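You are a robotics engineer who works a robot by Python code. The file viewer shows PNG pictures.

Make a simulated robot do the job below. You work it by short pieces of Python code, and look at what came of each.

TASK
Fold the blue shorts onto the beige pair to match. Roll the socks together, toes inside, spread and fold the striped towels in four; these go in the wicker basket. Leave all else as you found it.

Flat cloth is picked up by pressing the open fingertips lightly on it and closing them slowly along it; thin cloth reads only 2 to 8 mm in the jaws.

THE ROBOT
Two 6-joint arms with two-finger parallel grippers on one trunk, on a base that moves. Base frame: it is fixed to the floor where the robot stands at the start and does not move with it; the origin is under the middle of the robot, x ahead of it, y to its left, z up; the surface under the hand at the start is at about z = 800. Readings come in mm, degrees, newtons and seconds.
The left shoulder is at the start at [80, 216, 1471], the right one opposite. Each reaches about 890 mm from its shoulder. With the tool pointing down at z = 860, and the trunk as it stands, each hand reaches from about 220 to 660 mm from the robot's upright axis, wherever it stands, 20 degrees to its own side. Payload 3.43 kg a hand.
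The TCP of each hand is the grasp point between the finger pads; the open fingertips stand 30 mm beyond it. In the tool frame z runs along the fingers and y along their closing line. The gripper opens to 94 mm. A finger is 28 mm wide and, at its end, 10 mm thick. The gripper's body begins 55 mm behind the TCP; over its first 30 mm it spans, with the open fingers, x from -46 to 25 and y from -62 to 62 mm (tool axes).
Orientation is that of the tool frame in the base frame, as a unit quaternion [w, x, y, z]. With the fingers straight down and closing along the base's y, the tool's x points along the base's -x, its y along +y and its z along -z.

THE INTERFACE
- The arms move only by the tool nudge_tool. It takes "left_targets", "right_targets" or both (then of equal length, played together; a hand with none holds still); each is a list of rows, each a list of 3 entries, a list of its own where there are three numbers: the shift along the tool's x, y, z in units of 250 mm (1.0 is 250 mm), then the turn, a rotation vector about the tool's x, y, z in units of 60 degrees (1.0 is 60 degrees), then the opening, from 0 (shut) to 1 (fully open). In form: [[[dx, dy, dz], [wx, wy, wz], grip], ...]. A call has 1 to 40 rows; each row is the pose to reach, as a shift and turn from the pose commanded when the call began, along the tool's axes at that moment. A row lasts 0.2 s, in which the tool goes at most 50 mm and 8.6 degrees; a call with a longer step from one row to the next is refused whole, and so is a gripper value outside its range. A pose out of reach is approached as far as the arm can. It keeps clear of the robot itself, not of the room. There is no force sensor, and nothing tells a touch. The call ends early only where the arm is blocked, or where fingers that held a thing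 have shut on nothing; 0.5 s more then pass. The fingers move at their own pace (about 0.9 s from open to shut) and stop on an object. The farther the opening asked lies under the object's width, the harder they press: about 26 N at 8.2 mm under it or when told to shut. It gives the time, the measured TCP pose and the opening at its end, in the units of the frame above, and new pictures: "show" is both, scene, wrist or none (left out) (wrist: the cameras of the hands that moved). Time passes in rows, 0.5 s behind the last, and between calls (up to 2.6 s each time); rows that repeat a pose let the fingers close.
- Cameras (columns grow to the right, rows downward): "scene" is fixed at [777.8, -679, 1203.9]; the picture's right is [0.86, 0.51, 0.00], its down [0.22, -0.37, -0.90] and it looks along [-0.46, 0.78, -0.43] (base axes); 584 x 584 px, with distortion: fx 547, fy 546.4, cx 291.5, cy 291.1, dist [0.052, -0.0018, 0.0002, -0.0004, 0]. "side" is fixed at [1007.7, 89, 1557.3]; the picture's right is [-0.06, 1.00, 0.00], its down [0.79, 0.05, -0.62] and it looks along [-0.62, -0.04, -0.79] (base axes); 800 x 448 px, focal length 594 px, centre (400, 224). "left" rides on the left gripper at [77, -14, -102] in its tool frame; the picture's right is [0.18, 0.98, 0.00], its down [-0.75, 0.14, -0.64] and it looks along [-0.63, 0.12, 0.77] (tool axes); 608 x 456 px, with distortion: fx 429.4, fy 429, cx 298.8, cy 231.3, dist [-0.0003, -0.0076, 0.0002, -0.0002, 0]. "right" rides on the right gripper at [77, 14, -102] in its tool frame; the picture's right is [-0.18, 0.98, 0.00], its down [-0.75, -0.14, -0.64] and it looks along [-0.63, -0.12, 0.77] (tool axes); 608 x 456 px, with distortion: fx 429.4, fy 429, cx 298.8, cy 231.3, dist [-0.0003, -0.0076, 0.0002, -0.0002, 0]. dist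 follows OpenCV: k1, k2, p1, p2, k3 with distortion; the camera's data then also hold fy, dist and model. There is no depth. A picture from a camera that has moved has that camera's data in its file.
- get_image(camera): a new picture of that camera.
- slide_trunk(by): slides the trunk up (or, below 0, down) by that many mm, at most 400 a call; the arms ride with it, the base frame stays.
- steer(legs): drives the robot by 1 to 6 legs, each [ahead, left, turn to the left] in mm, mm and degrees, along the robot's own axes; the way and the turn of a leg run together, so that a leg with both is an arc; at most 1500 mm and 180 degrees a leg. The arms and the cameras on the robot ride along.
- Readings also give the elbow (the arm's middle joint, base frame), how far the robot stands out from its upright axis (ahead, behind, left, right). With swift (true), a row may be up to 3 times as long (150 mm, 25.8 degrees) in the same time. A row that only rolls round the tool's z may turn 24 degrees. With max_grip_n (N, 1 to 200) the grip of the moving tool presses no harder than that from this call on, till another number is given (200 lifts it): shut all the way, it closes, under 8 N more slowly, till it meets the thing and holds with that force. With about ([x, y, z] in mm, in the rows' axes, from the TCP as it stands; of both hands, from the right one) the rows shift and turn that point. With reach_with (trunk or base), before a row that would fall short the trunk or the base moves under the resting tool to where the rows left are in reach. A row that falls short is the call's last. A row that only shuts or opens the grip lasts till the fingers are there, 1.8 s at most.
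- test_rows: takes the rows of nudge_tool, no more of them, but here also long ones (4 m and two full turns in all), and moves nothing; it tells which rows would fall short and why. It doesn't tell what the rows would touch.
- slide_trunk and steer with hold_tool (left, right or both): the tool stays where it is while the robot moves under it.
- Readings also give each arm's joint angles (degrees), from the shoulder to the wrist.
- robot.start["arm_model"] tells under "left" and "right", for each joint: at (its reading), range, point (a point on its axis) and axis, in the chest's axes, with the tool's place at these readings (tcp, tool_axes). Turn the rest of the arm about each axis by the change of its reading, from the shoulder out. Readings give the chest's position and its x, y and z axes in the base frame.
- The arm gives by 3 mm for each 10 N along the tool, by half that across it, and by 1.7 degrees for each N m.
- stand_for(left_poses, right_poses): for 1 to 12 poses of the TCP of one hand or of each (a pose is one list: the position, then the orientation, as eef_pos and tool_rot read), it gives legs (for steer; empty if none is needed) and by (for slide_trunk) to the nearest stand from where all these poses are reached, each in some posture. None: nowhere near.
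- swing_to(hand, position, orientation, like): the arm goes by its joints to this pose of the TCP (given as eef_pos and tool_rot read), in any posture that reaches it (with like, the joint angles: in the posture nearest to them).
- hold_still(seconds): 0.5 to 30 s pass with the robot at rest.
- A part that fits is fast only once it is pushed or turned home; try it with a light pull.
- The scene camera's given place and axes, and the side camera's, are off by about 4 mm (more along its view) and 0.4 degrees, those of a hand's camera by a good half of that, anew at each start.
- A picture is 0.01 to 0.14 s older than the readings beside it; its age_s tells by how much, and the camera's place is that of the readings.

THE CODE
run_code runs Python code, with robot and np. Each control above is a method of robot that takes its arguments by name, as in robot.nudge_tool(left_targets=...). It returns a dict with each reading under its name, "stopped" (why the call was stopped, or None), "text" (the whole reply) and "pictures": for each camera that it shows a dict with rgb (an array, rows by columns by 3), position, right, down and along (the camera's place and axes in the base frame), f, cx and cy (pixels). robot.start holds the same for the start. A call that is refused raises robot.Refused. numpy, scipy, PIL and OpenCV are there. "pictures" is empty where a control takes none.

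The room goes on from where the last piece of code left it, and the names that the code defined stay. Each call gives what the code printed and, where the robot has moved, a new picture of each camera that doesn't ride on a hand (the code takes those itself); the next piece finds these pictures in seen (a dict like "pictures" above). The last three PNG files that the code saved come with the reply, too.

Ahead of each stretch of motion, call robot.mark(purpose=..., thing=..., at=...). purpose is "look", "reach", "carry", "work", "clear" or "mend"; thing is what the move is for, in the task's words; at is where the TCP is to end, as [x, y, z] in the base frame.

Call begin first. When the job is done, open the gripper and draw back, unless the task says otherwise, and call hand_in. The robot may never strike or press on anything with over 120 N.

Request:
begin()

```text
The code runs in /workdir/runs/start0.
clock: 0.0
left_eef_pos: [479.4, 178.0, 992.1]
left_tool_rot: [0.0, 0.0, 1.0, 0.0]
left_grip_width: 94.0
left_joint angles: [-5.4, 8.6, 0.0, 102.2, 0.0, -110.9, 5.4]
left_elbow: [171.0, 207.0, 1119.0]
right_eef_pos: [404.3, -220.4, 1003.4]
right_tool_rot: [0.0, 0.0, 1.0, 0.001]
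right_grip_width: 94.0
right_joint angles: [0.9, -2.6, 0.0, 117.6, 0.1, -115.0, -0.8]
right_elbow: [101.0, -216.0, 1108.0]
trunk travel left (down, up): [-803.0, 37.0]
robot x, y, heading: [1.2, 2.1, 0.0]
stands out: [520.0, 330.0, 300.0, 300.0]
chest position: [0.3, 0.0, 1471.3]
chest axes: [[1.0, 0.0, -0.0002], [0.0, 1.0, 0.0], [0.0002, 0.0, 1.0]]
at 0 s; pictures: scene, side
```

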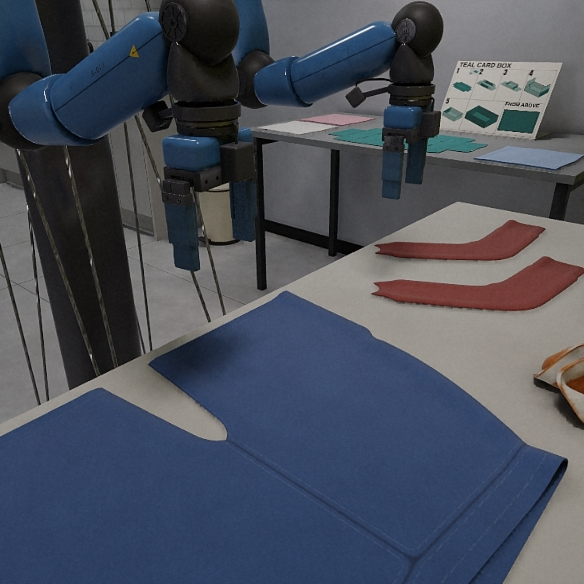

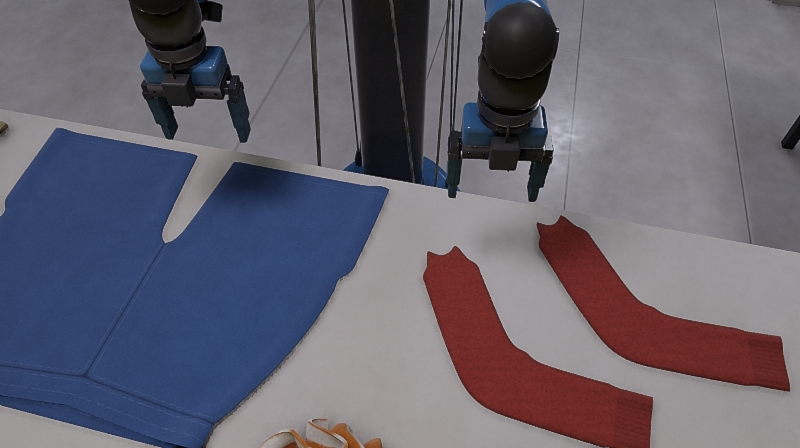

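```python
import json
from PIL import Image
print(robot.start.keys())
for k,v in robot.start.items():
    if k not in('pictures','text'): print(k, v)
for c in ['left','right']:
    r=robot.get_image(camera=c)
    p=r['pictures'][c]
    print({k:v for k,v in p.items() if k!='rgb'})
    Image.fromarray(p['rgb']).save(c+'.png')
for c,p in robot.start['pictures'].items():
    print(c,{k:v for k,v in p.items() if k!='rgb'})
```

```text
dict_keys(['stopped', 'text', 'clock', 'left_eef_pos', 'left_tool_rot', 'left_grip_width', 'left_joint angles', 'left_elbow', 'right_eef_pos', 'right_tool_rot', 'right_grip_width', 'right_joint angles', 'right_elbow', 'trunk travel left (down, up)', 'robot x, y, heading', 'stands out', 'chest position', 'chest axes', 'pictures', 'arm_model'])
stopped None
clock 0.0
left_eef_pos [479.4, 178.0, 992.1]
left_tool_rot [0.0, 0.0, 1.0, 0.0]
left_grip_width 94.0
left_joint angles [-5.4, 8.6, 0.0, 102.2, 0.0, -110.9, 5.4]
left_elbow [171.0, 207.0, 1119.0]
right_eef_pos [404.3, -220.4, 1003.4]
right_tool_rot [0.0, 0.0, 1.0, 0.001]
right_grip_width 94.0
right_joint angles [0.9, -2.6, 0.0, 117.6, 0.1, -115.0, -0.8]
right_elbow [101.0, -216.0, 1108.0]
trunk travel left (down, up) [-803.0, 37.0]
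robot x, y, heading [1.2, 2.1, 0.0]
stands out [520.0, 330.0, 300.0, 300.0]
chest position [0.3, 0.0, 1471.3]
chest axes [[1.0, 0.0, -0.0002], [0.0, 1.0, 0.0], [0.0002, 0.0, 1.0]]
arm_model {'left': {'at': [-5.38, 8.64, 0.0, 102.25, 0.0, -110.87, 5.38], 'range': [[-107.0, 107.0], [-66.0, 124.0], [0.0, 0.0], [2.0, 147.0], [-164.0, 164.0], [-115.0, 115.0], [-172.0, 172.0]], 'point': [[79.7, 215.6, 102.1], [79.7, 215.6, 0.2], [96.0, 214.1, -107.3], [170.4, 207.1, -352.5], [278.1, 197.0, -350.8], [478.9, 178.0, -273.8], [479.0, 178.0, -343.8]], 'axis': [[-0.0002, 0.0, 1.0], [-0.0938, -0.9956, 0.0], [0.0, 0.0, 0.0], [-0.0938, -0.9956, 0.0], [-0.9301, 0.0876, -0.3567], [-0.0938, -0.9956, -0.0001], [-0.0006, 0.0, 1.0]], 'slides': [False, False, False, False, False, False, False], 'tcp': [479.1, 178.0, -478.8], 'tool_axes': [[-1.0, 0.0, -0.0006], [0.0, 1.0, 0.0], [0.0006, 0.0, -1.0]]}, 'right': {'at': [0.9, -2.57, 0.0, 117.63, 0.1, -115.04, -0.82], 'range': [[-107.0, 107.0], [-66.0, 124.0], [0.0, 0.0], [2.0, 147.0], [-164.0, 164.0], [-115.0, 115.0], [-172.0, 172.0]], 'point': [[79.7, -215.6, 102.1], [79.7, -215.6, 0.2], [74.9, -215.5, -108.4], [100.5, -215.9, -363.5], [208.2, -217.6, -354.0], [403.8, -220.7, -262.5], [403.8, -220.6, -332.5]], 'axis': [[0.0002, 0.0, -1.0], [-0.0157, -0.9999, 0.0], [0.0, 0.0, 0.0], [-0.0157, -0.9999, 0.0], [0.9057, -0.0142, 0.4237], [-0.015, -0.9999, -0.0015], [0.0006, 0.0015, -1.0]], 'slides': [False, False, False, False, False, False, False], 'tcp': [403.9, -220.4, -467.5], 'tool_axes': [[-1.0, 0.0006, -0.0006], [0.0006, 1.0, 0.0015], [0.0006, 0.0015, -1.0]]}}
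{'position': array([ 403.3,  163.7, 1094.7]), 'right': array([-0.1837,  0.983 , -0.0011]), 'down': array([0.7535, 0.1415, 0.6421]), 'along': array([ 0.6313,  0.1171, -0.7667]), 'f': 429.4, 'cx': 298.8, 'cy': 231.3, 'fy': 429.0, 'dist': array([-0.0003, -0.0076,  0.0002, -0.0002,  0.    ]), 'model': 'radial', 'age_s': 0.02}
{'position': array([ 327. , -206.2, 1105.3]), 'right': array([1.851e-01, 9.827e-01, 6.000e-04]), 'down': array([ 0.7533, -0.1423,  0.6422]), 'along': array([ 0.6311, -0.1185, -0.7665]), 'f': 429.4, 'cx': 298.8, 'cy': 231.3, 'fy': 429.0, 'dist': array([-0.0003, -0.0076,  0.0002, -0.0002,  0.    ]), 'model': 'radial', 'age_s': 0.038}
scene {'position': array([ 777.8, -679. , 1203.9]), 'right': array([0.8612, 0.5082, 0.    ]), 'down': array([ 0.2183, -0.37  , -0.903 ]), 'along': array([-0.4589,  0.7777, -0.4296]), 'f': 547.0, 'cx': 291.5, 'cy': 291.1, 'fy': 546.4, 'dist': array([ 0.052 , -0.0018,  0.0002, -0.0004,  0.    ]), 'model': 'radial', 'age_s': 0.046}
right {'position': array([ 327. , -206.2, 1105.3]), 'right': array([1.851e-01, 9.827e-01, 6.000e-04]), 'down': array([ 0.7533, -0.1423,  0.6422]), 'along': array([ 0.6311, -0.1185, -0.7665]), 'f': 429.4, 'cx': 298.8, 'cy': 231.3, 'fy': 429.0, 'dist': array([-0.0003, -0.0076,  0.0002, -0.0002,  0.    ]), 'model': 'radial', 'age_s': 0.038}
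left {'position': array([ 403.3,  163.7, 1094.7]), 'right': array([-0.1837,  0.983 , -0.0011]), 'down': array([0.7535, 0.1415, 0.6421]), 'along': array([ 0.6313,  0.1171, -0.7667]), 'f': 429.4, 'cx': 298.8, 'cy': 231.3, 'fy': 429.0, 'dist': array([-0.0003, -0.0076,  0.0002, -0.0002,  0.    ]), 'model': 'radial', 'age_s': 0.02}
side {'position': array([1007.7,   89. , 1557.3]), 'right': array([-0.061 ,  0.9981,  0.    ]), 'down': array([ 0.7853,  0.048 , -0.6173]), 'along': array([-0.6161, -0.0377, -0.7868]), 'f': 594.3, 'cx': 400.0, 'cy': 224.0, 'age_s': 0.045}
at 0 s; pictures: left.png, right.png
```

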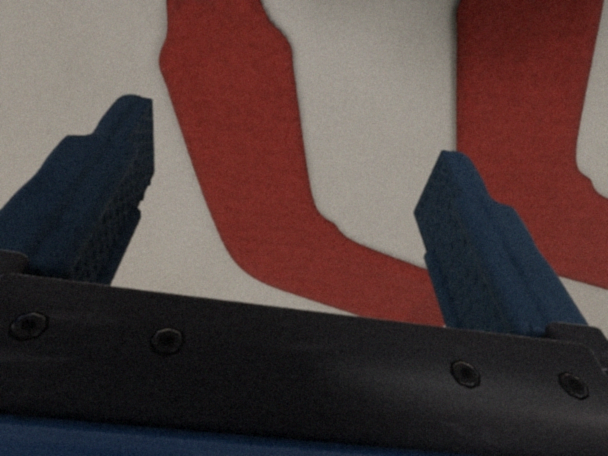

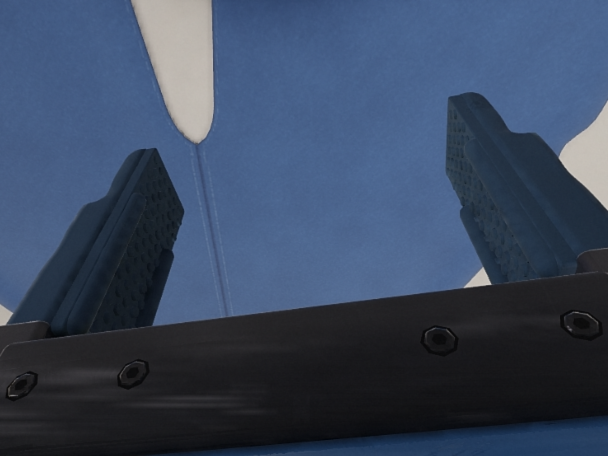

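```python
import cv2
from scipy.spatial.transform import Rotation as Rot, Slerp
np.set_printoptions(precision=1,suppress=True,linewidth=160)
def proj(p,P):
    P=np.asarray(P,float); d=P-np.asarray(p['position'])
    x=d@np.asarray(p['right']); y=d@np.asarray(p['down']); z=d@np.asarray(p['along'])
    zz=np.where(z>1,z,1); x=x/zz;y=y/zz
    if p.get('dist') is not None:
        k1,k2,p1,p2,k3=p['dist']; r2=np.minimum(x*x+y*y,2)
        f=1+k1*r2+k2*r2**2+k3*r2**3
        x,y=x*f+2*p1*x*y+p2*(r2+2*x*x), y*f+p1*(r2+2*y*y)+2*p2*x*y
    u=x*p['f']+p['cx']; v=y*p.get('fy',p['f'])+p['cy']
    u=np.where(z>1,u,-1e4); v=np.where(z>1,v,-1e4)
    return np.stack([u,v],-1)
def ray(p,u,v):
    K=np.array([[p['f'],0,p['cx']],[0,p.get('fy',p['f']),p['cy']],[0,0,1]])
    d=p.get('dist'); d=np.zeros(5) if d is None else np.asarray(d,float)
    x,y=cv2.undistortPoints(np.array([[[u,v]]],float),K,d)[0,0]
    r=x*np.asarray(p['right'])+y*np.asarray(p['down'])+np.asarray(p['along'])
    return r/np.linalg.norm(r)
def hit(p,u,v,z=800):
    r=ray(p,u,v); o=np.asarray(p['position']); return o+r*(z-o[2])/r[2]
def tri(*obs):
    A=np.zeros((3,3));b=np.zeros(3)
    for p,u,v in obs:
        r=ray(p,u,v);M=np.eye(3)-np.outer(r,r);A+=M;b+=M@np.asarray(p['position'])
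    X=np.linalg.solve(A,b)
    res=[np.linalg.norm(np.cross(X-np.asarray(p['position']),ray(p,u,v))) for p,u,v in obs]
    return X,np.round(res,1)
def top(p,xr,yr,z=800,s=1.0,grid=100,name=None):
    # picture: up = +x, left = +y
    xs=np.arange(xr[1],xr[0],-1/s); ys=np.arange(yr[1],yr[0],-1/s)
    X,Y=np.meshgrid(xs,ys,indexing='ij')
    uv=proj(p,np.stack([X,Y,np.full_like(X,z)],-1)).astype(np.float32)
    im=cv2.remap(np.ascontiguousarray(p['rgb']),uv[...,0],uv[...,1],cv2.INTER_CUBIC)
    if grid: im=addgrid(im,xr,yr,s,grid)
    if name: Image.fromarray(im).save(name)
    return im
def addgrid(im,xr,yr,s,grid):
    im=im.copy(); ov=im.copy()
    for x in range(int(np.ceil(xr[0]/grid))*grid,int(xr[1])+1,grid):
        r=int(round((xr[1]-x)*s)); cv2.line(ov,(0,r),(im.shape[1],r),(255,255,0),1)
    for y in range(int(np.ceil(yr[0]/grid))*grid,int(yr[1])+1,grid):
        c=int(round((yr[1]-y)*s)); cv2.line(ov,(c,0),(c,im.shape[0]),(255,255,0),1)
    im=cv2.addWeighted(im,0.7,ov,0.3,0)
    for x in range(int(np.ceil(xr[0]/grid))*grid,int(xr[1])+1,grid):
        r=int(round((xr[1]-x)*s)); cv2.putText(im,str(x),(2,r-2),0,0.4,(0,255,0),1)
    for y in range(int(np.ceil(yr[0]/grid))*grid,int(yr[1])+1,grid):
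        c=int(round((yr[1]-y)*s)); cv2.putText(im,str(y),(c+2,12),0,0.4,(0,255,0),1)
    return im
S0=robot.start['pictures']
top(S0['side'],(100,1100),(-800,800),s=0.8,name='a.png')
top(S0['scene'],(100,1100),(-800,800),s=0.8,name='b.png')
Image.fromarray(S0['scene']['rgb']).resize((1168,1168),Image.LANCZOS).save('c.png')
print(tri((S0['side'],167,241),(S0['scene'],222,440)))
print(tri((S0['side'],87,375),(S0['scene'],414,559)))
print(tri((S0['side'],235,163),(S0['scene'],148,364)))
print(tri((S0['side'],389,188),(S0['scene'],285,291)))
print(tri((S0['side'],196,154),(S0['scene'],101,388)))
```

```text
(array([ 473.3, -312.6,  801.3]), array([0.8, 0.8]))
(array([ 701.8, -350.7,  804.5]), array([0.7, 0.7]))
(array([ 299.6, -244.1,  803.1]), array([0.4, 0.4]))
(array([346.6,  30.1, 809.4]), array([0.1, 0.1]))
(array([ 289. , -315.1,  806.9]), array([2.8, 2.8]))
at 0 s; pictures: a.png, b.png, c.png
```

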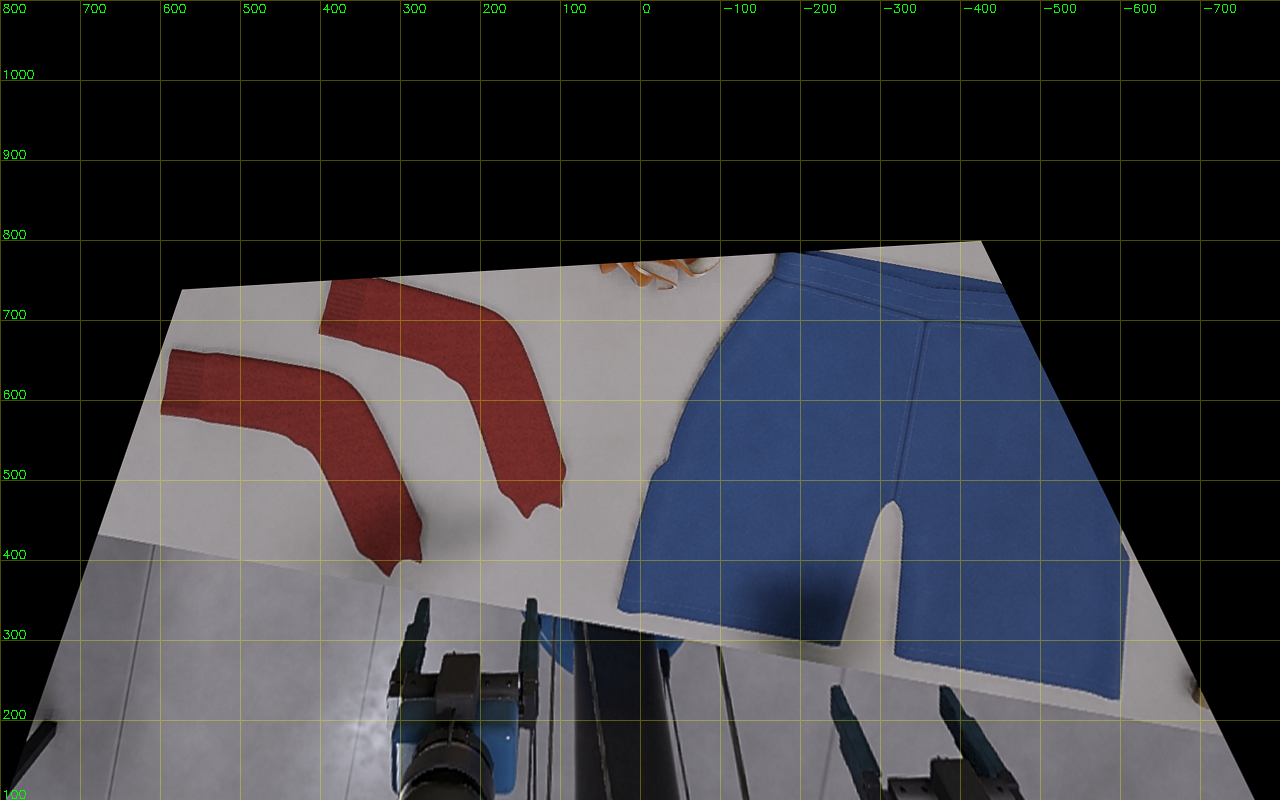

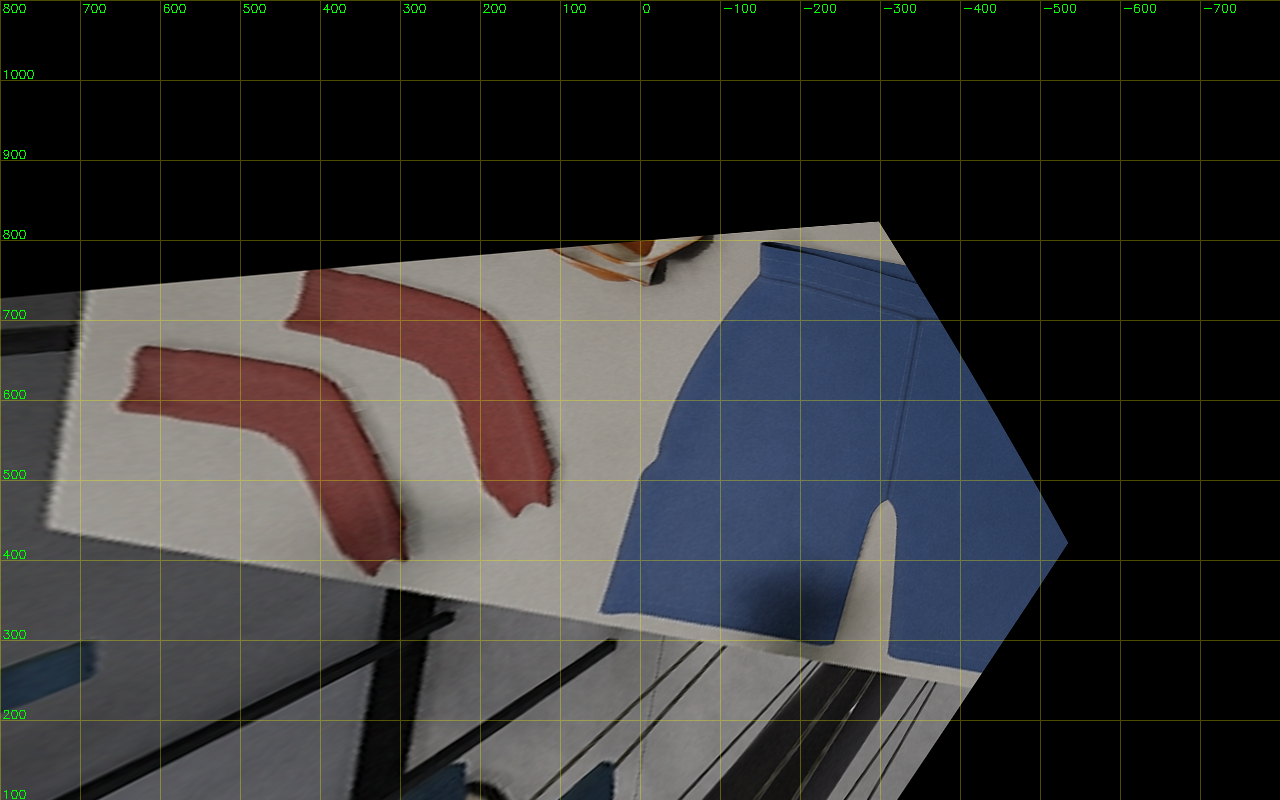

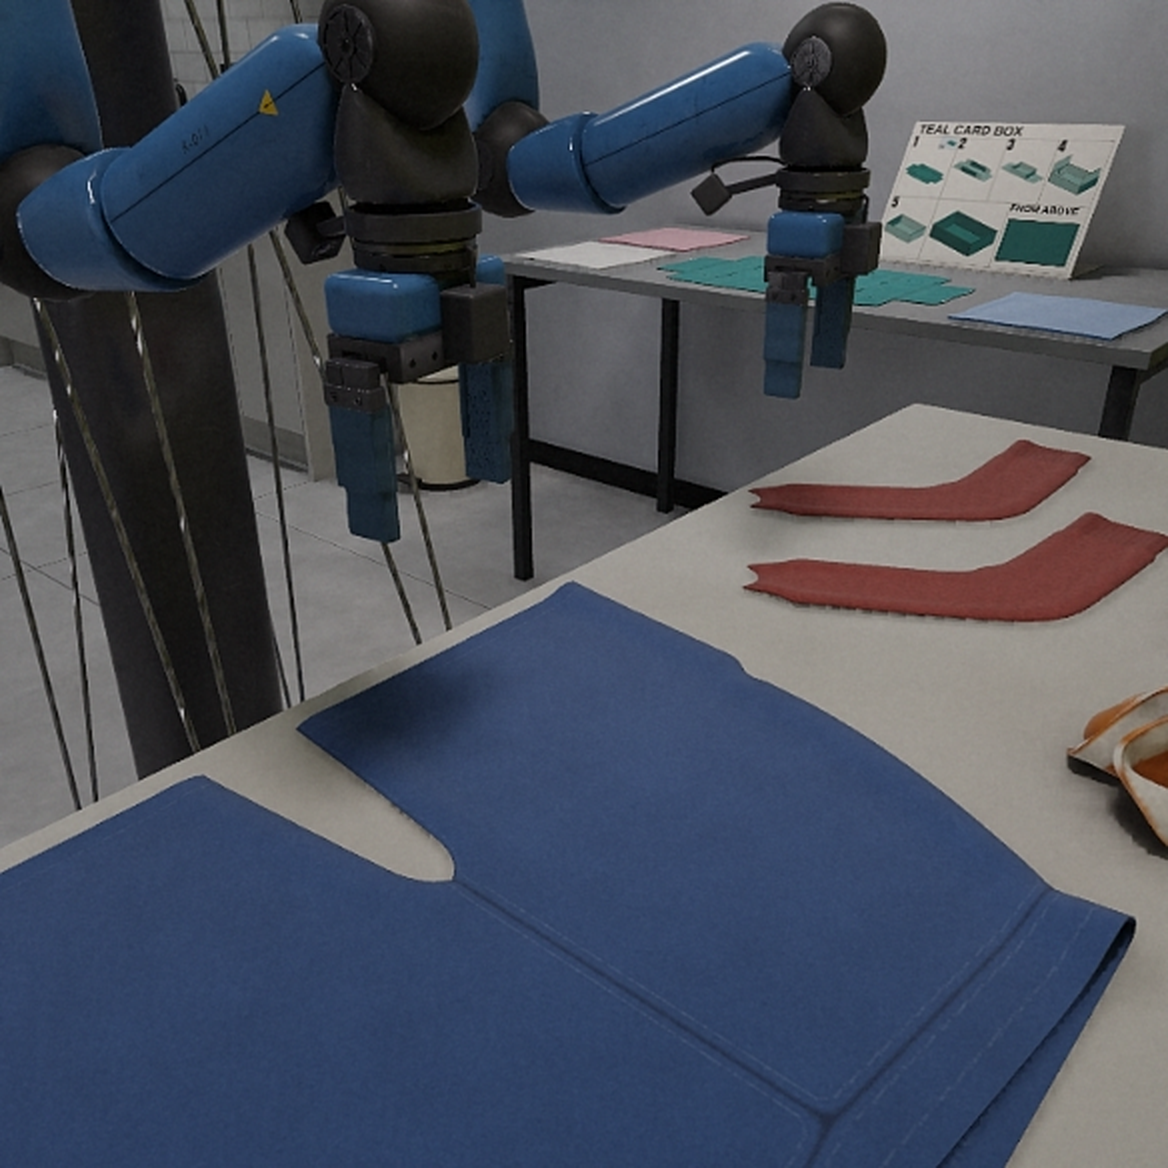

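```python
def q2R(q): return Rot.from_quat([q[1],q[2],q[3],q[0]])
def R2q(R):
    x,y,z,w=R.as_quat(); return [float(w),float(x),float(y),float(z)]
DOWN=Rot.from_quat([0,1,0,0])
def ori(yaw=0,tilt=0,tdir=None):
    # fingers down, yaw about base z; then fingers are leaned by tilt toward base direction tdir (deg; default yaw)
    if tdir is None: tdir=yaw
    t=np.radians(tdir); ax=np.array([np.sin(t),-np.cos(t),0])
    return Rot.from_rotvec(ax*np.radians(tilt))*Rot.from_euler('z',yaw,degrees=True)*DOWN
ST={}
LAST=robot.start
def sync(r,hands=('left','right')):
    for h in hands:
        g=ST[h][2] if h in ST else 1.0
        ST[h]=[np.array(r[h+'_eef_pos'],float),q2R(r[h+'_tool_rot']),g]
sync(robot.start)
def torows(h,poses):
    p0,R0,_=ST[h]; rows=[]
    for p,R,g in poses:
        rows.append([[float(a) for a in R0.inv().apply(np.asarray(p,float)-p0)/250],[float(a) for a in np.degrees((R0.inv()*R).as_rotvec())/60],float(np.clip(g,0,1))])
    return rows
def slerp(Ra,Rb,t): return Ra*Rot.from_rotvec((Ra.inv()*Rb).as_rotvec()*t)
def seglen(a,b,v=45,w=8):
    return max(np.linalg.norm(np.asarray(b[0])-np.asarray(a[0]))/v, np.degrees((a[1].inv()*b[1]).magnitude())/w)
def lin(a,b,n):
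    return [(np.asarray(a[0],float)+(np.asarray(b[0],float)-np.asarray(a[0],float))*t,slerp(a[1],b[1],t),a[2]+(b[2]-a[2])*t) for t in np.arange(1,n+1)/n]
def report(r):
    for h in('left','right'):
        R=q2R(r[h+'_tool_rot'])
        print(h,np.array(r[h+'_eef_pos']),'err',np.array(r[h+'_eef_pos'])-ST[h][0],'%.1f deg'%np.degrees((R.inv()*ST[h][1]).magnitude()),'grip',r[h+'_grip_width'],'j',r[h+'_joint angles'],'elb',r[h+'_elbow'])
    print('t',r['clock'],'base',r['robot x, y, heading'],'chest z',r['chest position'][2],'stopped',r['stopped'])
def play(L=None,R=None,show=None,quiet=False,**kw):
    global LAST
    n=len(L) if L else len(R)
    if L and R: assert len(L)==len(R)
    for i in range(0,n,40):
        a={}
        if L: a['left_targets']=torows('left',L[i:i+40])
        if R: a['right_targets']=torows('right',R[i:i+40])
        if show and i+40>=n: a['show']=show
        r=robot.nudge_tool(**a,**kw); LAST=r
        if L: ST['left']=list(L[i:i+40][-1]); ST['left'][0]=np.asarray(ST['left'][0],float)
        if R: ST['right']=list(R[i:i+40][-1]); ST['right'][0]=np.asarray(ST['right'][0],float)
        if r['stopped']:
            report(r); print(r['text']); sync(r,[h for h,x in(('left',L),('right',R)) if x]); raise RuntimeError('stopped: '+str(r['stopped']))
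    if not quiet: report(r)
    return r
def test(L=None,R=None):
    a={}
    def sub(P):
        if len(P)<=40: return P
        return [P[i] for i in np.unique(np.linspace(0,len(P)-1,40).round().astype(int))]
    if L: a['left_targets']=torows('left',sub(L))
    if R: a['right_targets']=torows('right',sub(R))
    r=robot.test_rows(**a); print(r['text']); return r
def path2(WL=None,WR=None,v=45,w=8):
    # waypoints (p,R,g) per hand; same number; optional per-segment speeds
    n=len(WL) if WL else len(WR); L=[];R=[]
    a=ST['left'];b=ST['right']
    vs=v if hasattr(v,'__len__') else [v]*n
    for i in range(n):
        m=1
        if WL: m=max(m,seglen(a,WL[i],vs[i],w))
        if WR: m=max(m,seglen(b,WR[i],vs[i],w))
        m=int(np.ceil(m-1e-6))
        if WL: L+=lin(a,WL[i],m); a=WL[i]
        if WR: R+=lin(b,WR[i],m); b=WR[i]
    return (L or None),(R or None)
def snap(c,name=None):
    p=robot.get_image(camera=c)['pictures'][c]
    if name: Image.fromarray(p['rgb']).save(name)
    return p
L,R=path2([([520,200,1270],ori(-5,15),1)],[([480,-380,1270],ori(-40,15),1)])
t=test(L,R); print({k:v for k,v in t.items() if k!='text'})
```

```text
left hand would fall short: row 2, 3, 4, 5, 6, 7, 8 (row 2: joint 5 at its end (1 is at the shoulder); short by 32.0 mm and 2.0 degrees; no clear posture reaches the last pose from here; it does with the base -200.0 mm ahead and 0.0 to the left; it does with the tool turned by [-3.0, -30.0, 0.0] degrees about the base axes; with reach_with the robot looks for a place from which the rows are in reach)
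right hand would fall short: row 1, 2, 3, 4, 5, 6, 7, 8 (row 1: joint 5 at its end (1 is at the shoulder); short by 35.0 mm and 4.0 degrees; no clear posture reaches the last pose from here; it does with the tool turned by [-19.0, -23.0, 0.0] degrees about the base axes; with reach_with the robot looks for a place from which the rows are in reach)
{'stopped': None, 'left hand would fall short': 'row 2, 3, 4, 5, 6, 7, 8 (row 2: joint 5 at its end (1 is at the shoulder); short by 32.0 mm and 2.0 degrees; no clear posture reaches the last pose from here; it does with the base -200.0 mm ahead and 0.0 to the left; it does with the tool turned by [-3.0, -30.0, 0.0] degrees about the base axes; with reach_with the robot looks for a place from which the rows are in reach)', 'right hand would fall short': 'row 1, 2, 3, 4, 5, 6, 7, 8 (row 1: joint 5 at its end (1 is at the shoulder); short by 35.0 mm and 4.0 degrees; no clear posture reaches the last pose from here; it does with the tool turned by [-19.0, -23.0, 0.0] degrees about the base axes; with reach_with the robot looks for a place from which the rows are in reach)', 'pictures': {}}
at 0 s; pictures: scene, side
```

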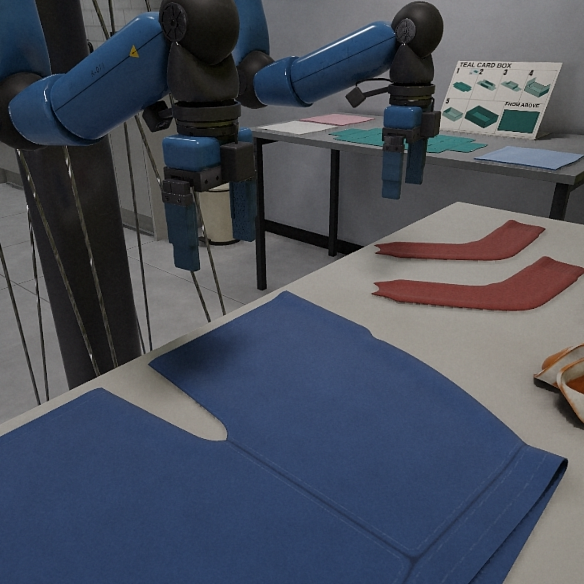

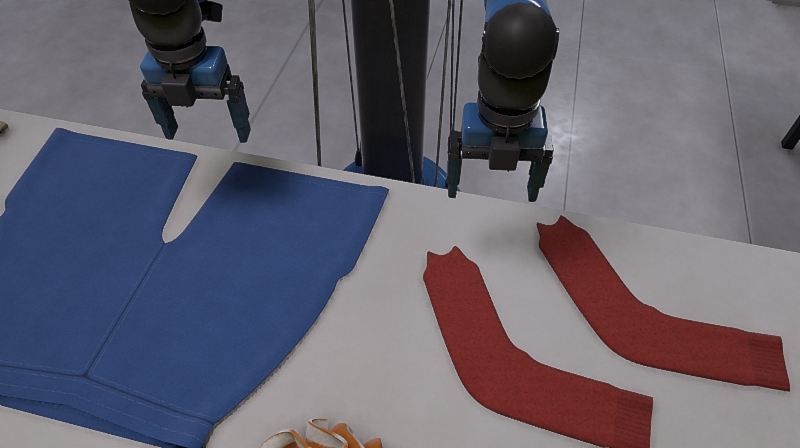

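```python
from scipy.optimize import least_squares
AM=robot.start['arm_model']
IDX=[0,1,3,4,5,6]
def rodr(ax,a):
    K=np.array([[0,-ax[2],ax[1]],[ax[2],0,-ax[0]],[-ax[1],ax[0],0]])
    return np.eye(3)+np.sin(a)*K+(1-np.cos(a))*K@K
_M={h:dict(at=np.array(AM[h]['at'])[IDX],rg=np.array(AM[h]['range'])[IDX],pt=np.array(AM[h]['point'])[IDX],ax=np.array([np.array(a)/np.linalg.norm(a) for a in np.array(AM[h]['axis'])[IDX]]),tcp=np.array(AM[h]['tcp']),T=Rot.from_matrix(np.array(AM[h]['tool_axes']).T).as_matrix()) for h in('left','right')}
def fk(h,q):
    m=_M[h]; Rm=np.eye(3); t=np.zeros(3); pts=[];axs=[]
    for i in range(6):
        pts.append(Rm@m['pt'][i]+t); axs.append(Rm@m['ax'][i])
        Ri=rodr(m['ax'][i],np.radians(q[i]-m['at'][i]))
        t=Rm@(m['pt'][i]-Ri@m['pt'][i])+t; Rm=Rm@Ri
    return Rm@m['tcp']+t,Rm@m['T'],np.array(pts),np.array(axs)
def ik(h,p,R,base=None,cz=None,q0=None):
    if base is None: base=LAST['robot x, y, heading']
    if cz is None: cz=LAST['chest position'][2]
    B=Rot.from_euler('z',base[2],degrees=True); o=np.array([base[0],base[1],cz])
    pl=B.inv().apply(np.asarray(p,float)-o); Rl=(B.inv()*R).as_matrix()
    m=_M[h]; q=np.array([0,15,85,0,-100,0.]) if q0 is None else np.array(q0,float)
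    for it in range(60):
        P,Rm,pts,axs=fk(h,q)
        e=np.r_[pl-P,200*Rot.from_matrix(Rl@Rm.T).as_rotvec()]
        if np.linalg.norm(e)<0.2: break
        J=np.vstack([np.cross(axs,P-pts).T,200*axs.T])
        dq=np.degrees(np.linalg.solve(J.T@J+100*np.eye(6),J.T@e))
        dq*=min(1,25/np.abs(dq).max())
        q=np.clip(q+dq,m['rg'][:,0],m['rg'][:,1])
    marg=np.min(np.minimum(q-m['rg'][:,0],m['rg'][:,1]-q))
    return q,np.linalg.norm(e),marg,B.apply(pts[2])+o
def chk(h,P,base=None,cz=None,verbose=False):
    q=None;worst=999;we=0;ez=9999
    for i,(p,R,*_) in enumerate(P):
        q,e,mg,el=ik(h,p,R,base,cz,q)
        if verbose: print(i,np.array(p),q,round(e,1),round(mg,1),el)
        worst=min(worst,mg);we=max(we,e);ez=min(ez,el[2])
    return dict(err=round(we,1),margin=round(worst,1),elbz=round(ez))
for z in(1100,1150,1200,1250):
  for tl in(20,30,40):
    print(z,tl,ik('left',[600,180,z],ori(-5,tl))[:3],ik('right',[480,-480,z],ori(-40,tl))[:3])
```

```text
1100 20 (array([  -4. ,   21.2,  102.5,    0.3, -103.7,   -0.8]), np.float64(0.005527369882999539), np.float64(11.261697859913866)) (array([  32.7,   15.7,  111. ,   -2.6, -106.8,    6.1]), np.float64(0.006379065433806232), np.float64(8.162332524661394))
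1100 30 (array([ -3.9,  15.6, 108.1,   0.5, -93.7,  -0.9]), np.float64(0.017207489655845485), np.float64(21.347657403425927)) (array([ 32. ,  10. , 116. ,  -4. , -96.2,   6.5]), np.float64(0.009864179437300951), np.float64(18.806356761412715))
1100 40 (array([ -3.9,  10. , 111.8,   0.7, -81.8,  -1. ]), np.float64(0.11958417852239128), np.float64(33.16683843508609)) (array([ 31.4,   4.3, 119.2,  -5.6, -83.8,   7.2]), np.float64(0.014425491185397552), np.float64(27.801528102679498))
1150 20 (array([  -4. ,   25.2,  106.3,    0.4, -111.6,   -0.8]), np.float64(0.04884091597586062), np.float64(3.4186178262694114)) (array([  32.7,   20.2,  114.9,   -2.8, -115. ,    5.7]), np.float64(0.8748805062589182), np.float64(0.0))
1150 30 (array([  -3.9,   19.7,  112.3,    0.5, -102. ,   -0.8]), np.float64(0.08935001874794578), np.float64(13.044752445607116)) (array([  32. ,   14.5,  120.3,   -4.1, -105. ,    5.8]), np.float64(0.024834094288845362), np.float64(9.97487919851011))
1150 40 (array([ -3.9,  13.9, 116.6,   0.7, -90.6,  -0.9]), np.float64(0.0005324381136286367), np.float64(24.449917500087423)) (array([ 31.4,   8.6, 124.1,  -5.5, -93.1,   6.3]), np.float64(0.03136214258266361), np.float64(21.94355760721831))
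1200 20 (array([  -4. ,   30.2,  108.9,    0.4, -115. ,   -0.7]), np.float64(20.842756931455472), np.float64(0.0)) (array([  32.6,   25.8,  117.8,   -3. , -115. ,    5.2]), np.float64(43.3594762867823), np.float64(0.0))
1200 30 (array([  -3.9,   24.8,  115.2,    0.6, -110. ,   -0.7]), np.float64(0.0007374473837294378), np.float64(4.980645531019576)) (array([  32. ,   20.2,  123.4,   -4.3, -113.7,    5.2]), np.float64(0.08489185399976892), np.float64(1.2608963205876904))
1200 40 (array([ -3.9,  19. , 120.2,   0.7, -99.2,  -0.7]), np.float64(0.0011274327020182986), np.float64(15.822708817235295)) (array([  31.4,   14.2,  127.9,   -5.7, -102.4,    5.4]), np.float64(0.19895302809520102), np.float64(12.64483356776347))
1250 20 (array([  -4. ,   36.1,  110.7,    0.4, -115. ,   -0.7]), np.float64(59.313293222196656), np.float64(0.0)) (array([  32.6,   32.5,  120.1,   -3.4, -115. ,    4.6]), np.float64(88.41570529136621), np.float64(0.0))
1250 30 (array([  -3.9,   30.7,  117. ,    0.6, -115. ,   -0.6]), np.float64(13.71587076863705), np.float64(0.0)) (array([  32. ,   26.9,  125.4,   -4.7, -115. ,    4.4]), np.float64(37.23831622607909), np.float64(0.0))
1250 40 (array([  -3.9,   25. ,  122.5,    0.8, -107.6,   -0.6]), np.float64(0.003981567107579053), np.float64(7.445009482801112)) (array([  31.4,   21. ,  130.3,   -5.9, -111.5,    4.4]), np.float64(0.0017313803795386403), np.float64(3.4881228358941456))
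at 0 s; pictures: none, as the robot has not moved
```

```python
L,R=path2([([560,160,1190],ori(-9,30),1)],[([440,-470,1185],ori(-48,30),1)])
print(chk('left',L),chk('right',R))
robot.mark(purpose='look',thing='beige pair, striped towels and wicker basket',at=[440,-470,1185])
r=play(L,R,show='wrist')
V1=r['pictures']
Image.fromarray(V1['left']['rgb']).resize((1216,912),Image.LANCZOS).save('l.png')
Image.fromarray(V1['right']['rgb']).resize((1216,912),Image.LANCZOS).save('r.png')
```

```text
{'err': np.float64(0.0), 'margin': np.float64(2.5), 'elbz': 1120} {'err': np.float64(7.2), 'margin': np.float64(0.0), 'elbz': 1108}
left [ 510.2  171.1 1066.1] err [ -49.8   11.1 -123.9] 19.8 deg grip 94.0 j [-6.0, 11.3, 0.0, 112.2, -0.2, -112.4, 2.7] elb [187.0, 204.0, 1123.0]
right [ 413.9 -282.8 1046.7] err [ -26.1  187.2 -138.3] 42.0 deg grip 94.0 j [9.8, -1.6, 0.0, 124.6, -3.1, -115.4, 0.4] elb [106.0, -220.0, 1108.0]
t 1.1 base [1.2, 2.1, 0.0] chest z 1471.2 stopped None
at 1 s; pictures: scene, side, l.png, r.png
```

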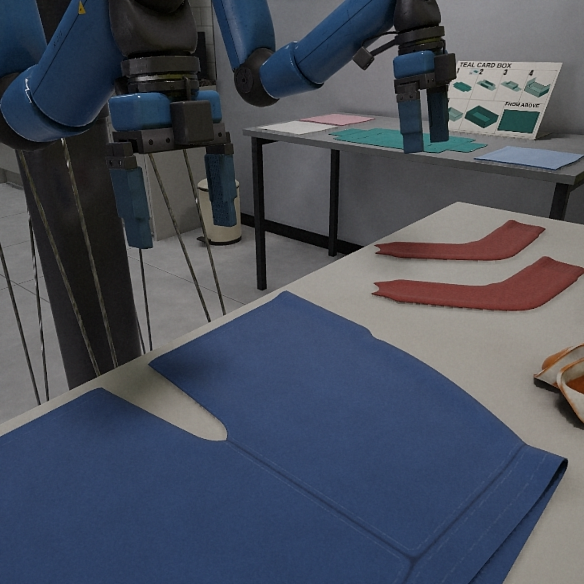

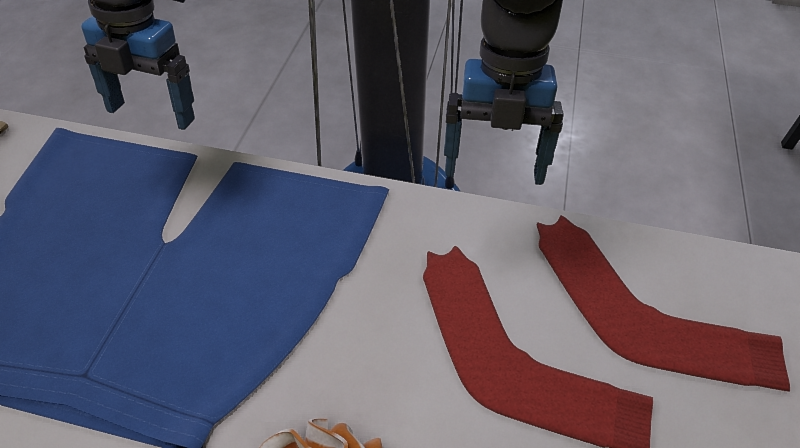

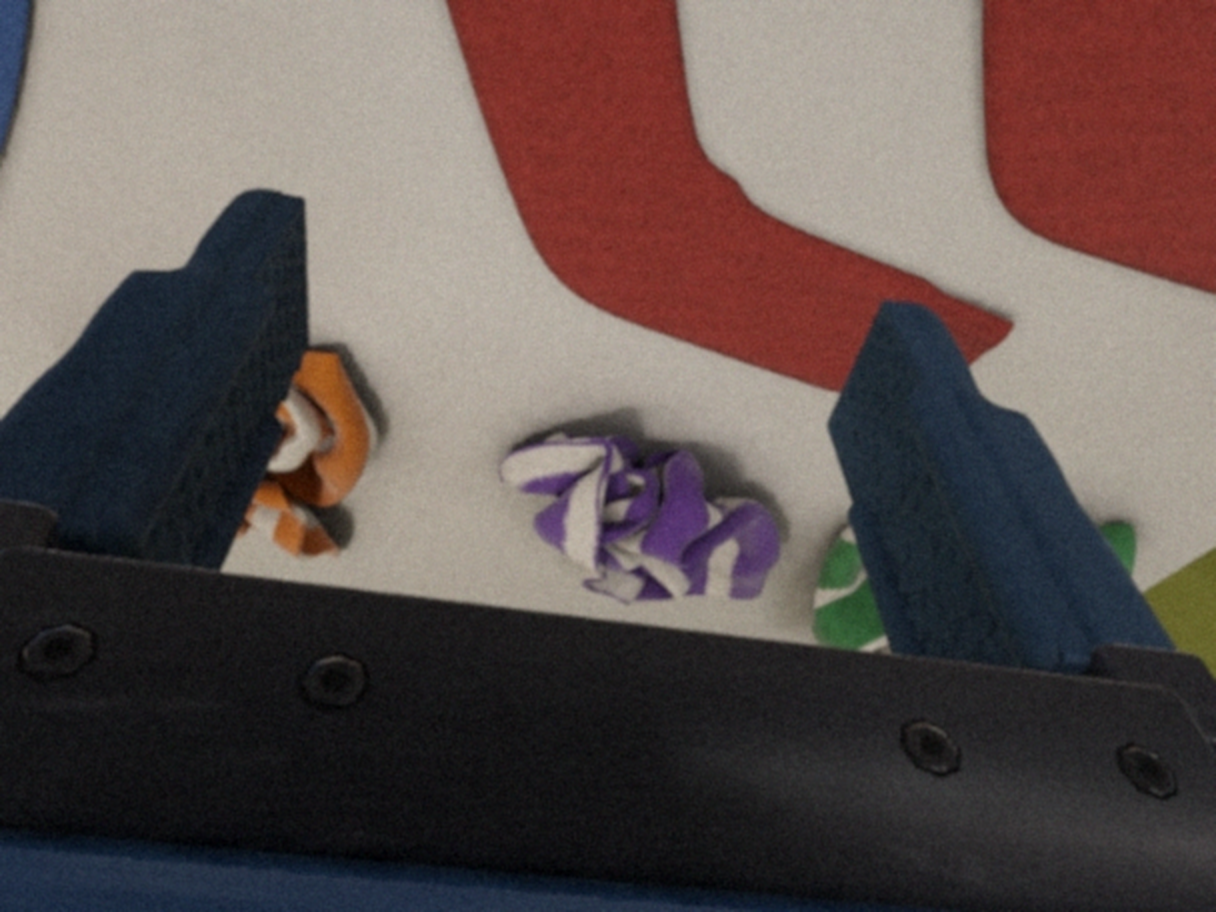

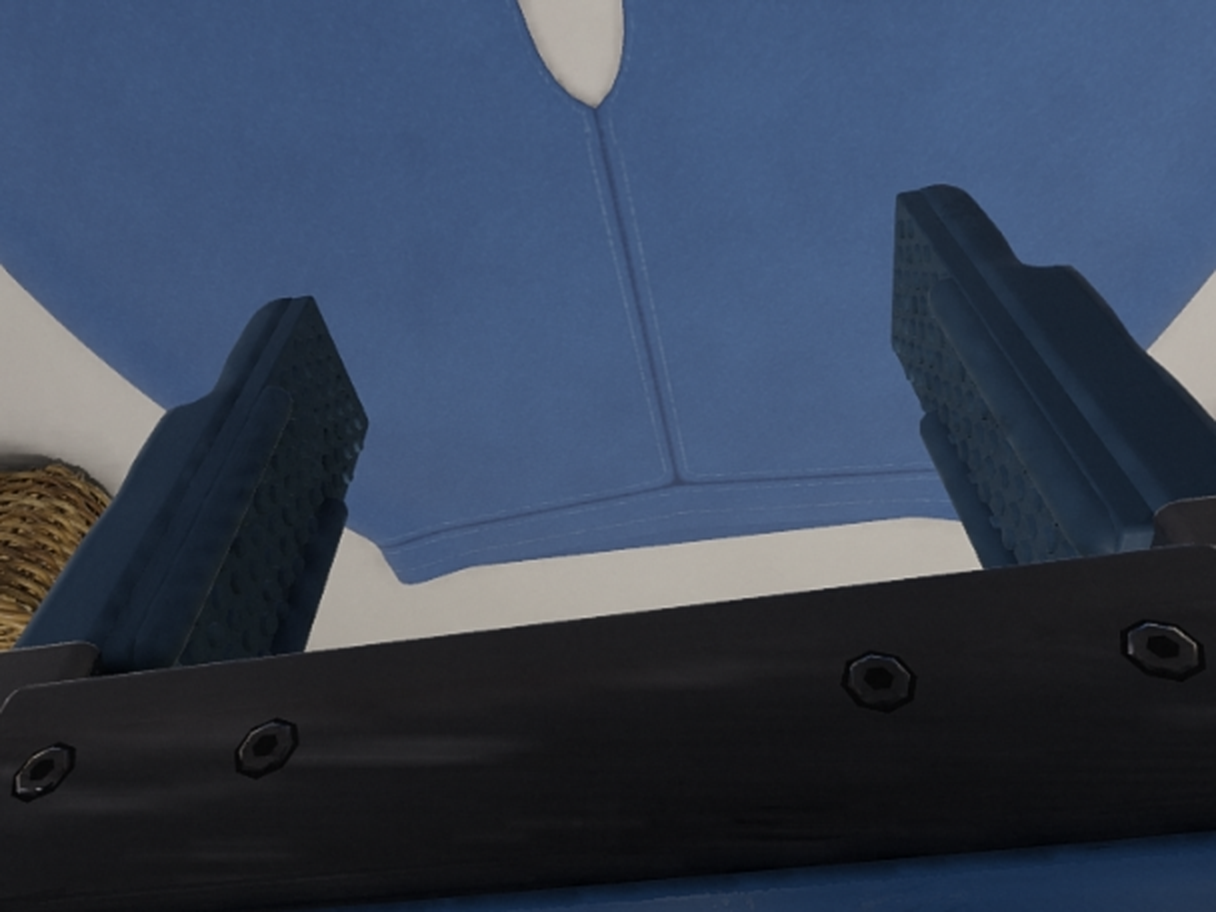

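```python
print(r['text'][:600])
sync(r)
_play0=play
def play(L=None,R=None,show=None,quiet=False,check=True,tol=6,**kw):
    global LAST
    if check:
        for h,P in(('left',L),('right',R)):
            if P:
                c=chk(h,P)
                if c['err']>1.0: raise RuntimeError(f'{h} unreachable {c}')
    n=len(L) if L else len(R)
    if L and R: assert len(L)==len(R)
    for i in range(0,n,40):
        a={}
        if L: a['left_targets']=torows('left',L[i:i+40])
        if R: a['right_targets']=torows('right',R[i:i+40])
        if show and i+40>=n: a['show']=show
        r=robot.nudge_tool(**a,**kw); LAST=r
        hs=[]
        for h,P in(('left',L),('right',R)):
            if P:
                e=P[i:i+40][-1]; ST[h]=[np.asarray(e[0],float),e[1],e[2]]; hs.append(h)
        bad=[h for h in hs if np.linalg.norm(np.array(r[h+'_eef_pos'])-ST[h][0])>tol+6]
        if r['stopped'] or bad or 'short' in r['text']:
            report(r); print(r['text'][:500]); sync(r,hs); raise RuntimeError('stopped: '+str(r['stopped'])+str(bad))
    if not quiet: report(r)
    return r
L,R=path2([([540,165,1120],ori(-8,20),1),([560,160,1190],ori(-9,30),1)],[([440,-370,1085],ori(-28,22),1),([440,-470,1185],ori(-50,32),1)])
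print(chk('left',L),chk('right',R))
r=play(L,R,show='wrist')
V2=r['pictures']
Image.fromarray(V2['left']['rgb']).resize((1216,912),Image.LANCZOS).save('l.png')
Image.fromarray(V2['right']['rgb']).resize((1216,912),Image.LANCZOS).save('r.png')
```

```text
clock: 1.1
left_eef_pos: [510.2, 171.1, 1066.1]
left_tool_rot: [0.096, 0.028, 0.995, -0.006]
left_grip_width: 94.0
left_joint angles: [-6.0, 11.3, 0.0, 112.2, -0.2, -112.4, 2.7]
left_elbow: [187.0, 204.0, 1123.0]
right_eef_pos: [413.9, -282.8, 1046.7]
right_tool_rot: [0.064, 0.101, 0.992, -0.028]
right_grip_width: 94.0
right_joint angles: [9.8, -1.6, 0.0, 124.6, -3.1, -115.4, 0.4]
right_elbow: [106.0, -220.0, 1108.0]
right hand out of reach, approached as far as the arm can: row 3 (row 3: joint 5 at its end (1 is at the shoulder); short by 40.0 mm and 7.0 degrees)
left joints allow a turn abou
{'err': np.float64(0.0), 'margin': np.float64(2.9), 'elbz': 1125} {'err': np.float64(0.0), 'margin': np.float64(2.5), 'elbz': 1108}
left [ 558.7  160.3 1190.3] err [-1.3  0.3  0.3] 0.3 deg grip 94.0 j [-5.9, 19.1, 0.0, 122.8, 1.9, -111.7, -2.1] elb [233.0, 200.0, 1141.0]
right [ 438.2 -470.3 1184.9] err [-1.8 -0.3 -0.1] 0.5 deg grip 94.0 j [30.9, 12.7, 0.0, 130.7, -10.6, -112.3, 12.5] elb [179.0, -275.0, 1126.0]
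t 3.1 base [1.2, 2.1, 0.0] chest z 1471.3 stopped None
at 3 s; pictures: scene, side, l.png, r.png
```

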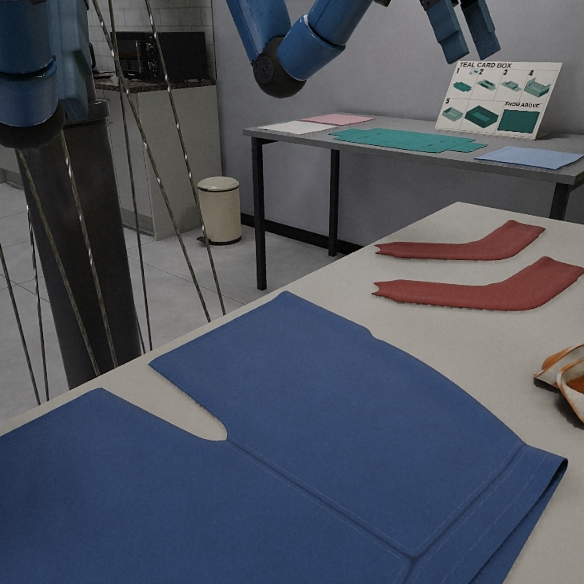

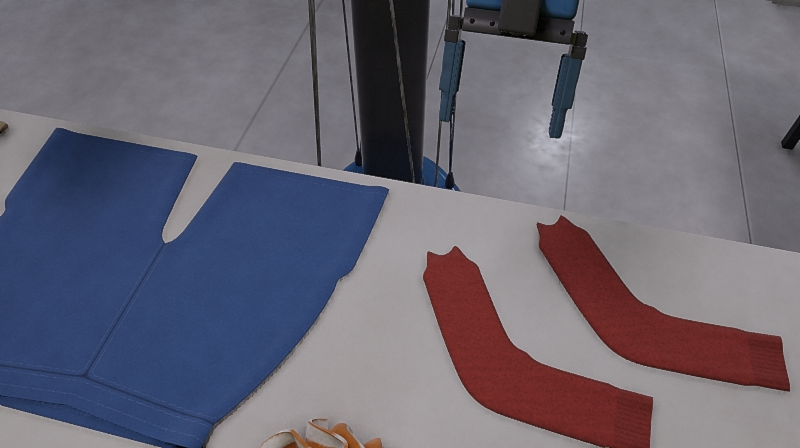

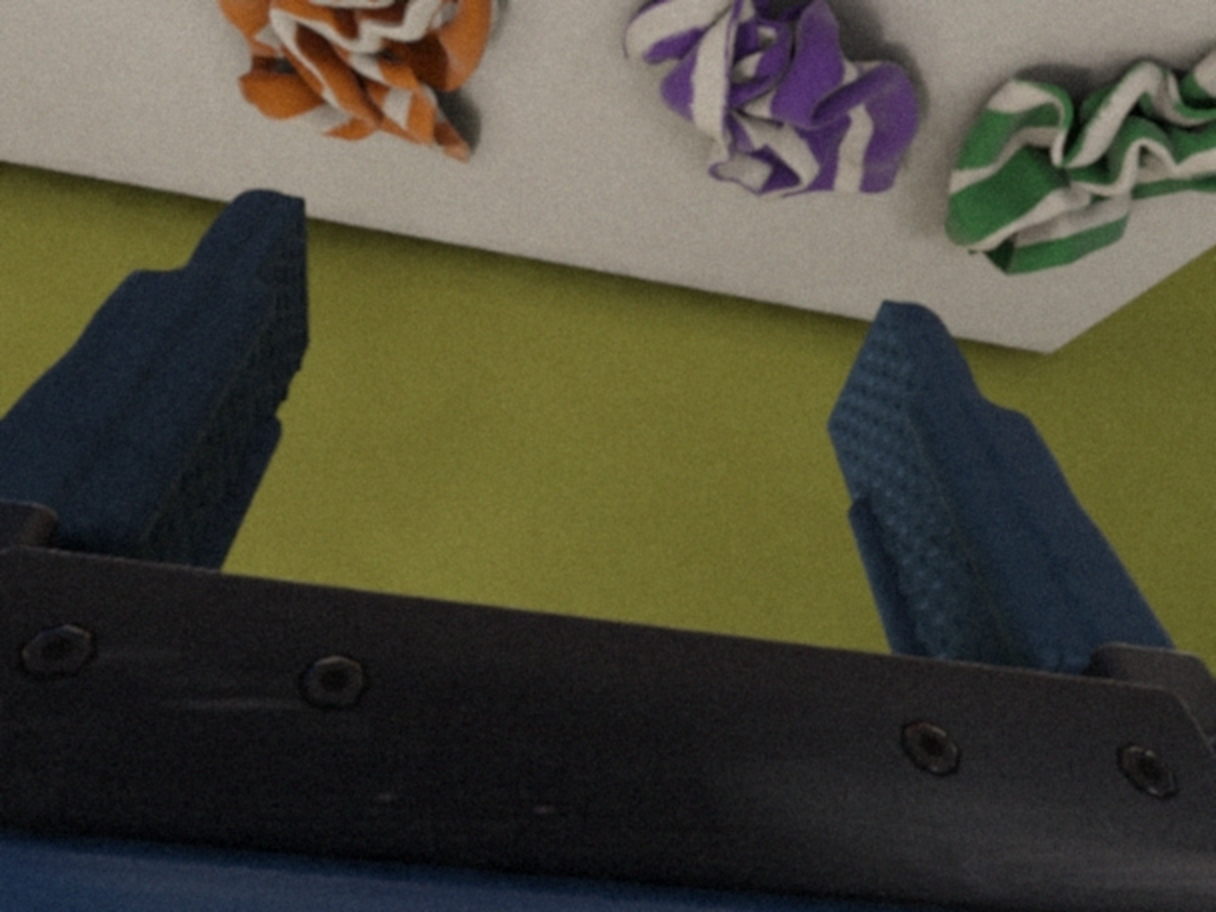

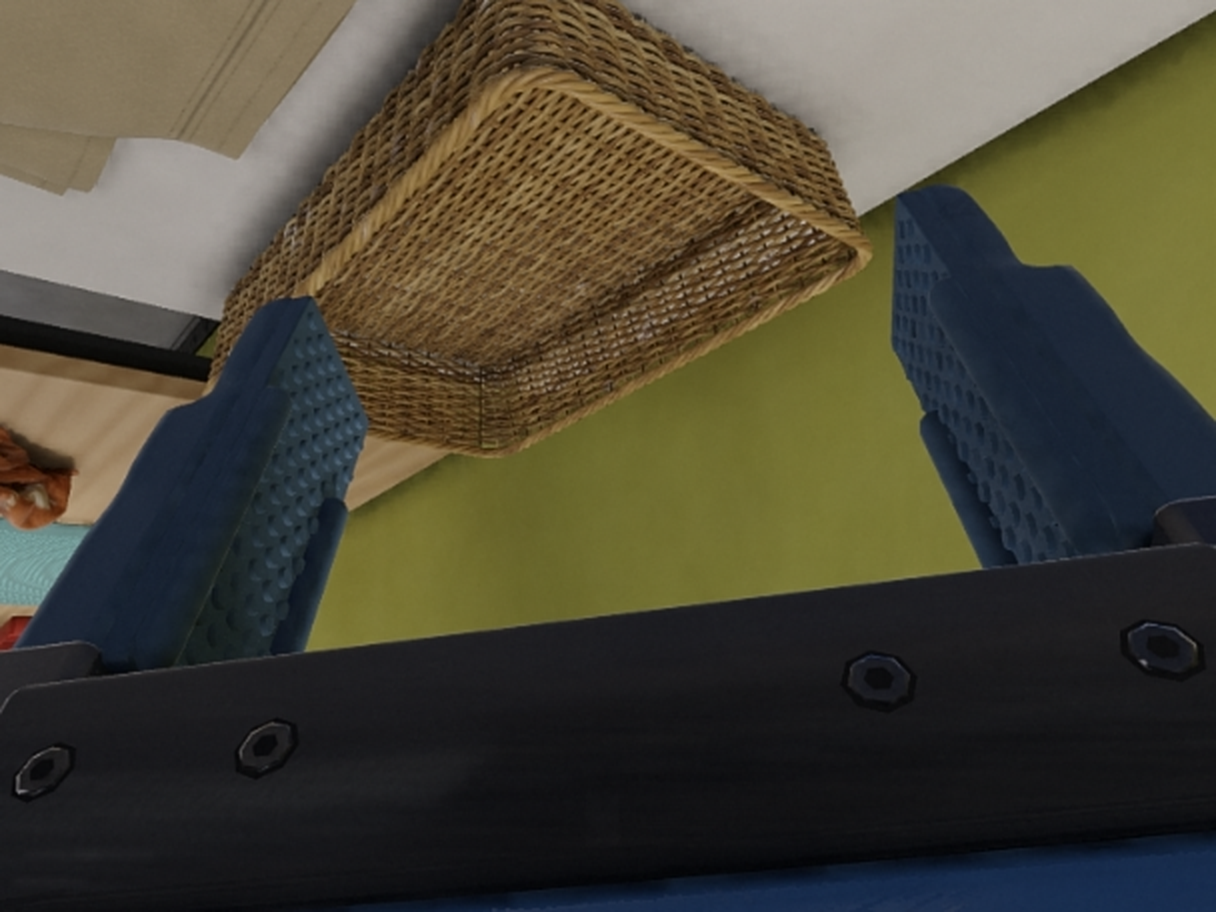

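```python
# mask of the gripper in the hand pictures (open)
def gmask(c,opening=94):
    m=np.ones((456,608),np.uint8)*255
    if c=='left':
        cv2.fillPoly(m,[np.array([(0,268),(608,345),(608,456),(0,456)])],0)
        if opening>80:
            cv2.fillPoly(m,[np.array([(0,205),(62,132),(90,130),(118,92),(156,94),(157,175),(142,225),(112,290),(0,290)])],0)
            cv2.fillPoly(m,[np.array([(440,147),(470,150),(495,195),(518,203),(590,320),(608,325),(608,350),(445,335),(411,213)])],0)
    else:
        cv2.fillPoly(m,[np.array([(608,268),(0,342),(0,456),(608,456)])],0)
        if opening>80:
            cv2.fillPoly(m,[np.array([(608,205),(545,130),(515,128),(485,89),(443,92),(442,175),(457,225),(490,290),(608,290)])],0)
            cv2.fillPoly(m,[np.array([(160,145),(130,147),(105,195),(80,201),(8,320),(0,320),(0,350),(153,335),(188,210)])],0)
    return m
def masked(p,c,opening=94):
    q=dict(p); q['rgb']=p['rgb']*(gmask(c,opening)>0)[...,None].astype(np.uint8); return q
def mosaic(ps,xr,yr,z=800,s=1.0,grid=100,name=None):
    out=None
    for p in ps:
        im=top(p,xr,yr,z,s,0)
        q=dict(p); q['rgb']=((p['rgb'].sum(-1)>0)*255).astype(np.uint8)
        ok=top(q,xr,yr,z,s,0)>250
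        if out is None: out=np.zeros_like(im)
        out[ok]=im[ok]
    if grid: out=addgrid(out,xr,yr,s,grid)
    if name: Image.fromarray(out).save(name)
    return out
mosaic([masked(V1['left'],'left'),masked(V2['left'],'left'),masked(V1['right'],'right'),masked(V2['right'],'right'),S0['side']],(0,1200),(-1400,900),s=0.65,name='a.png')
top(masked(V2['right'],'right'),(100,1000),(-1400,-500),s=1,name='b.png')
```

```text
at 3 s; pictures: a.png, b.png
```

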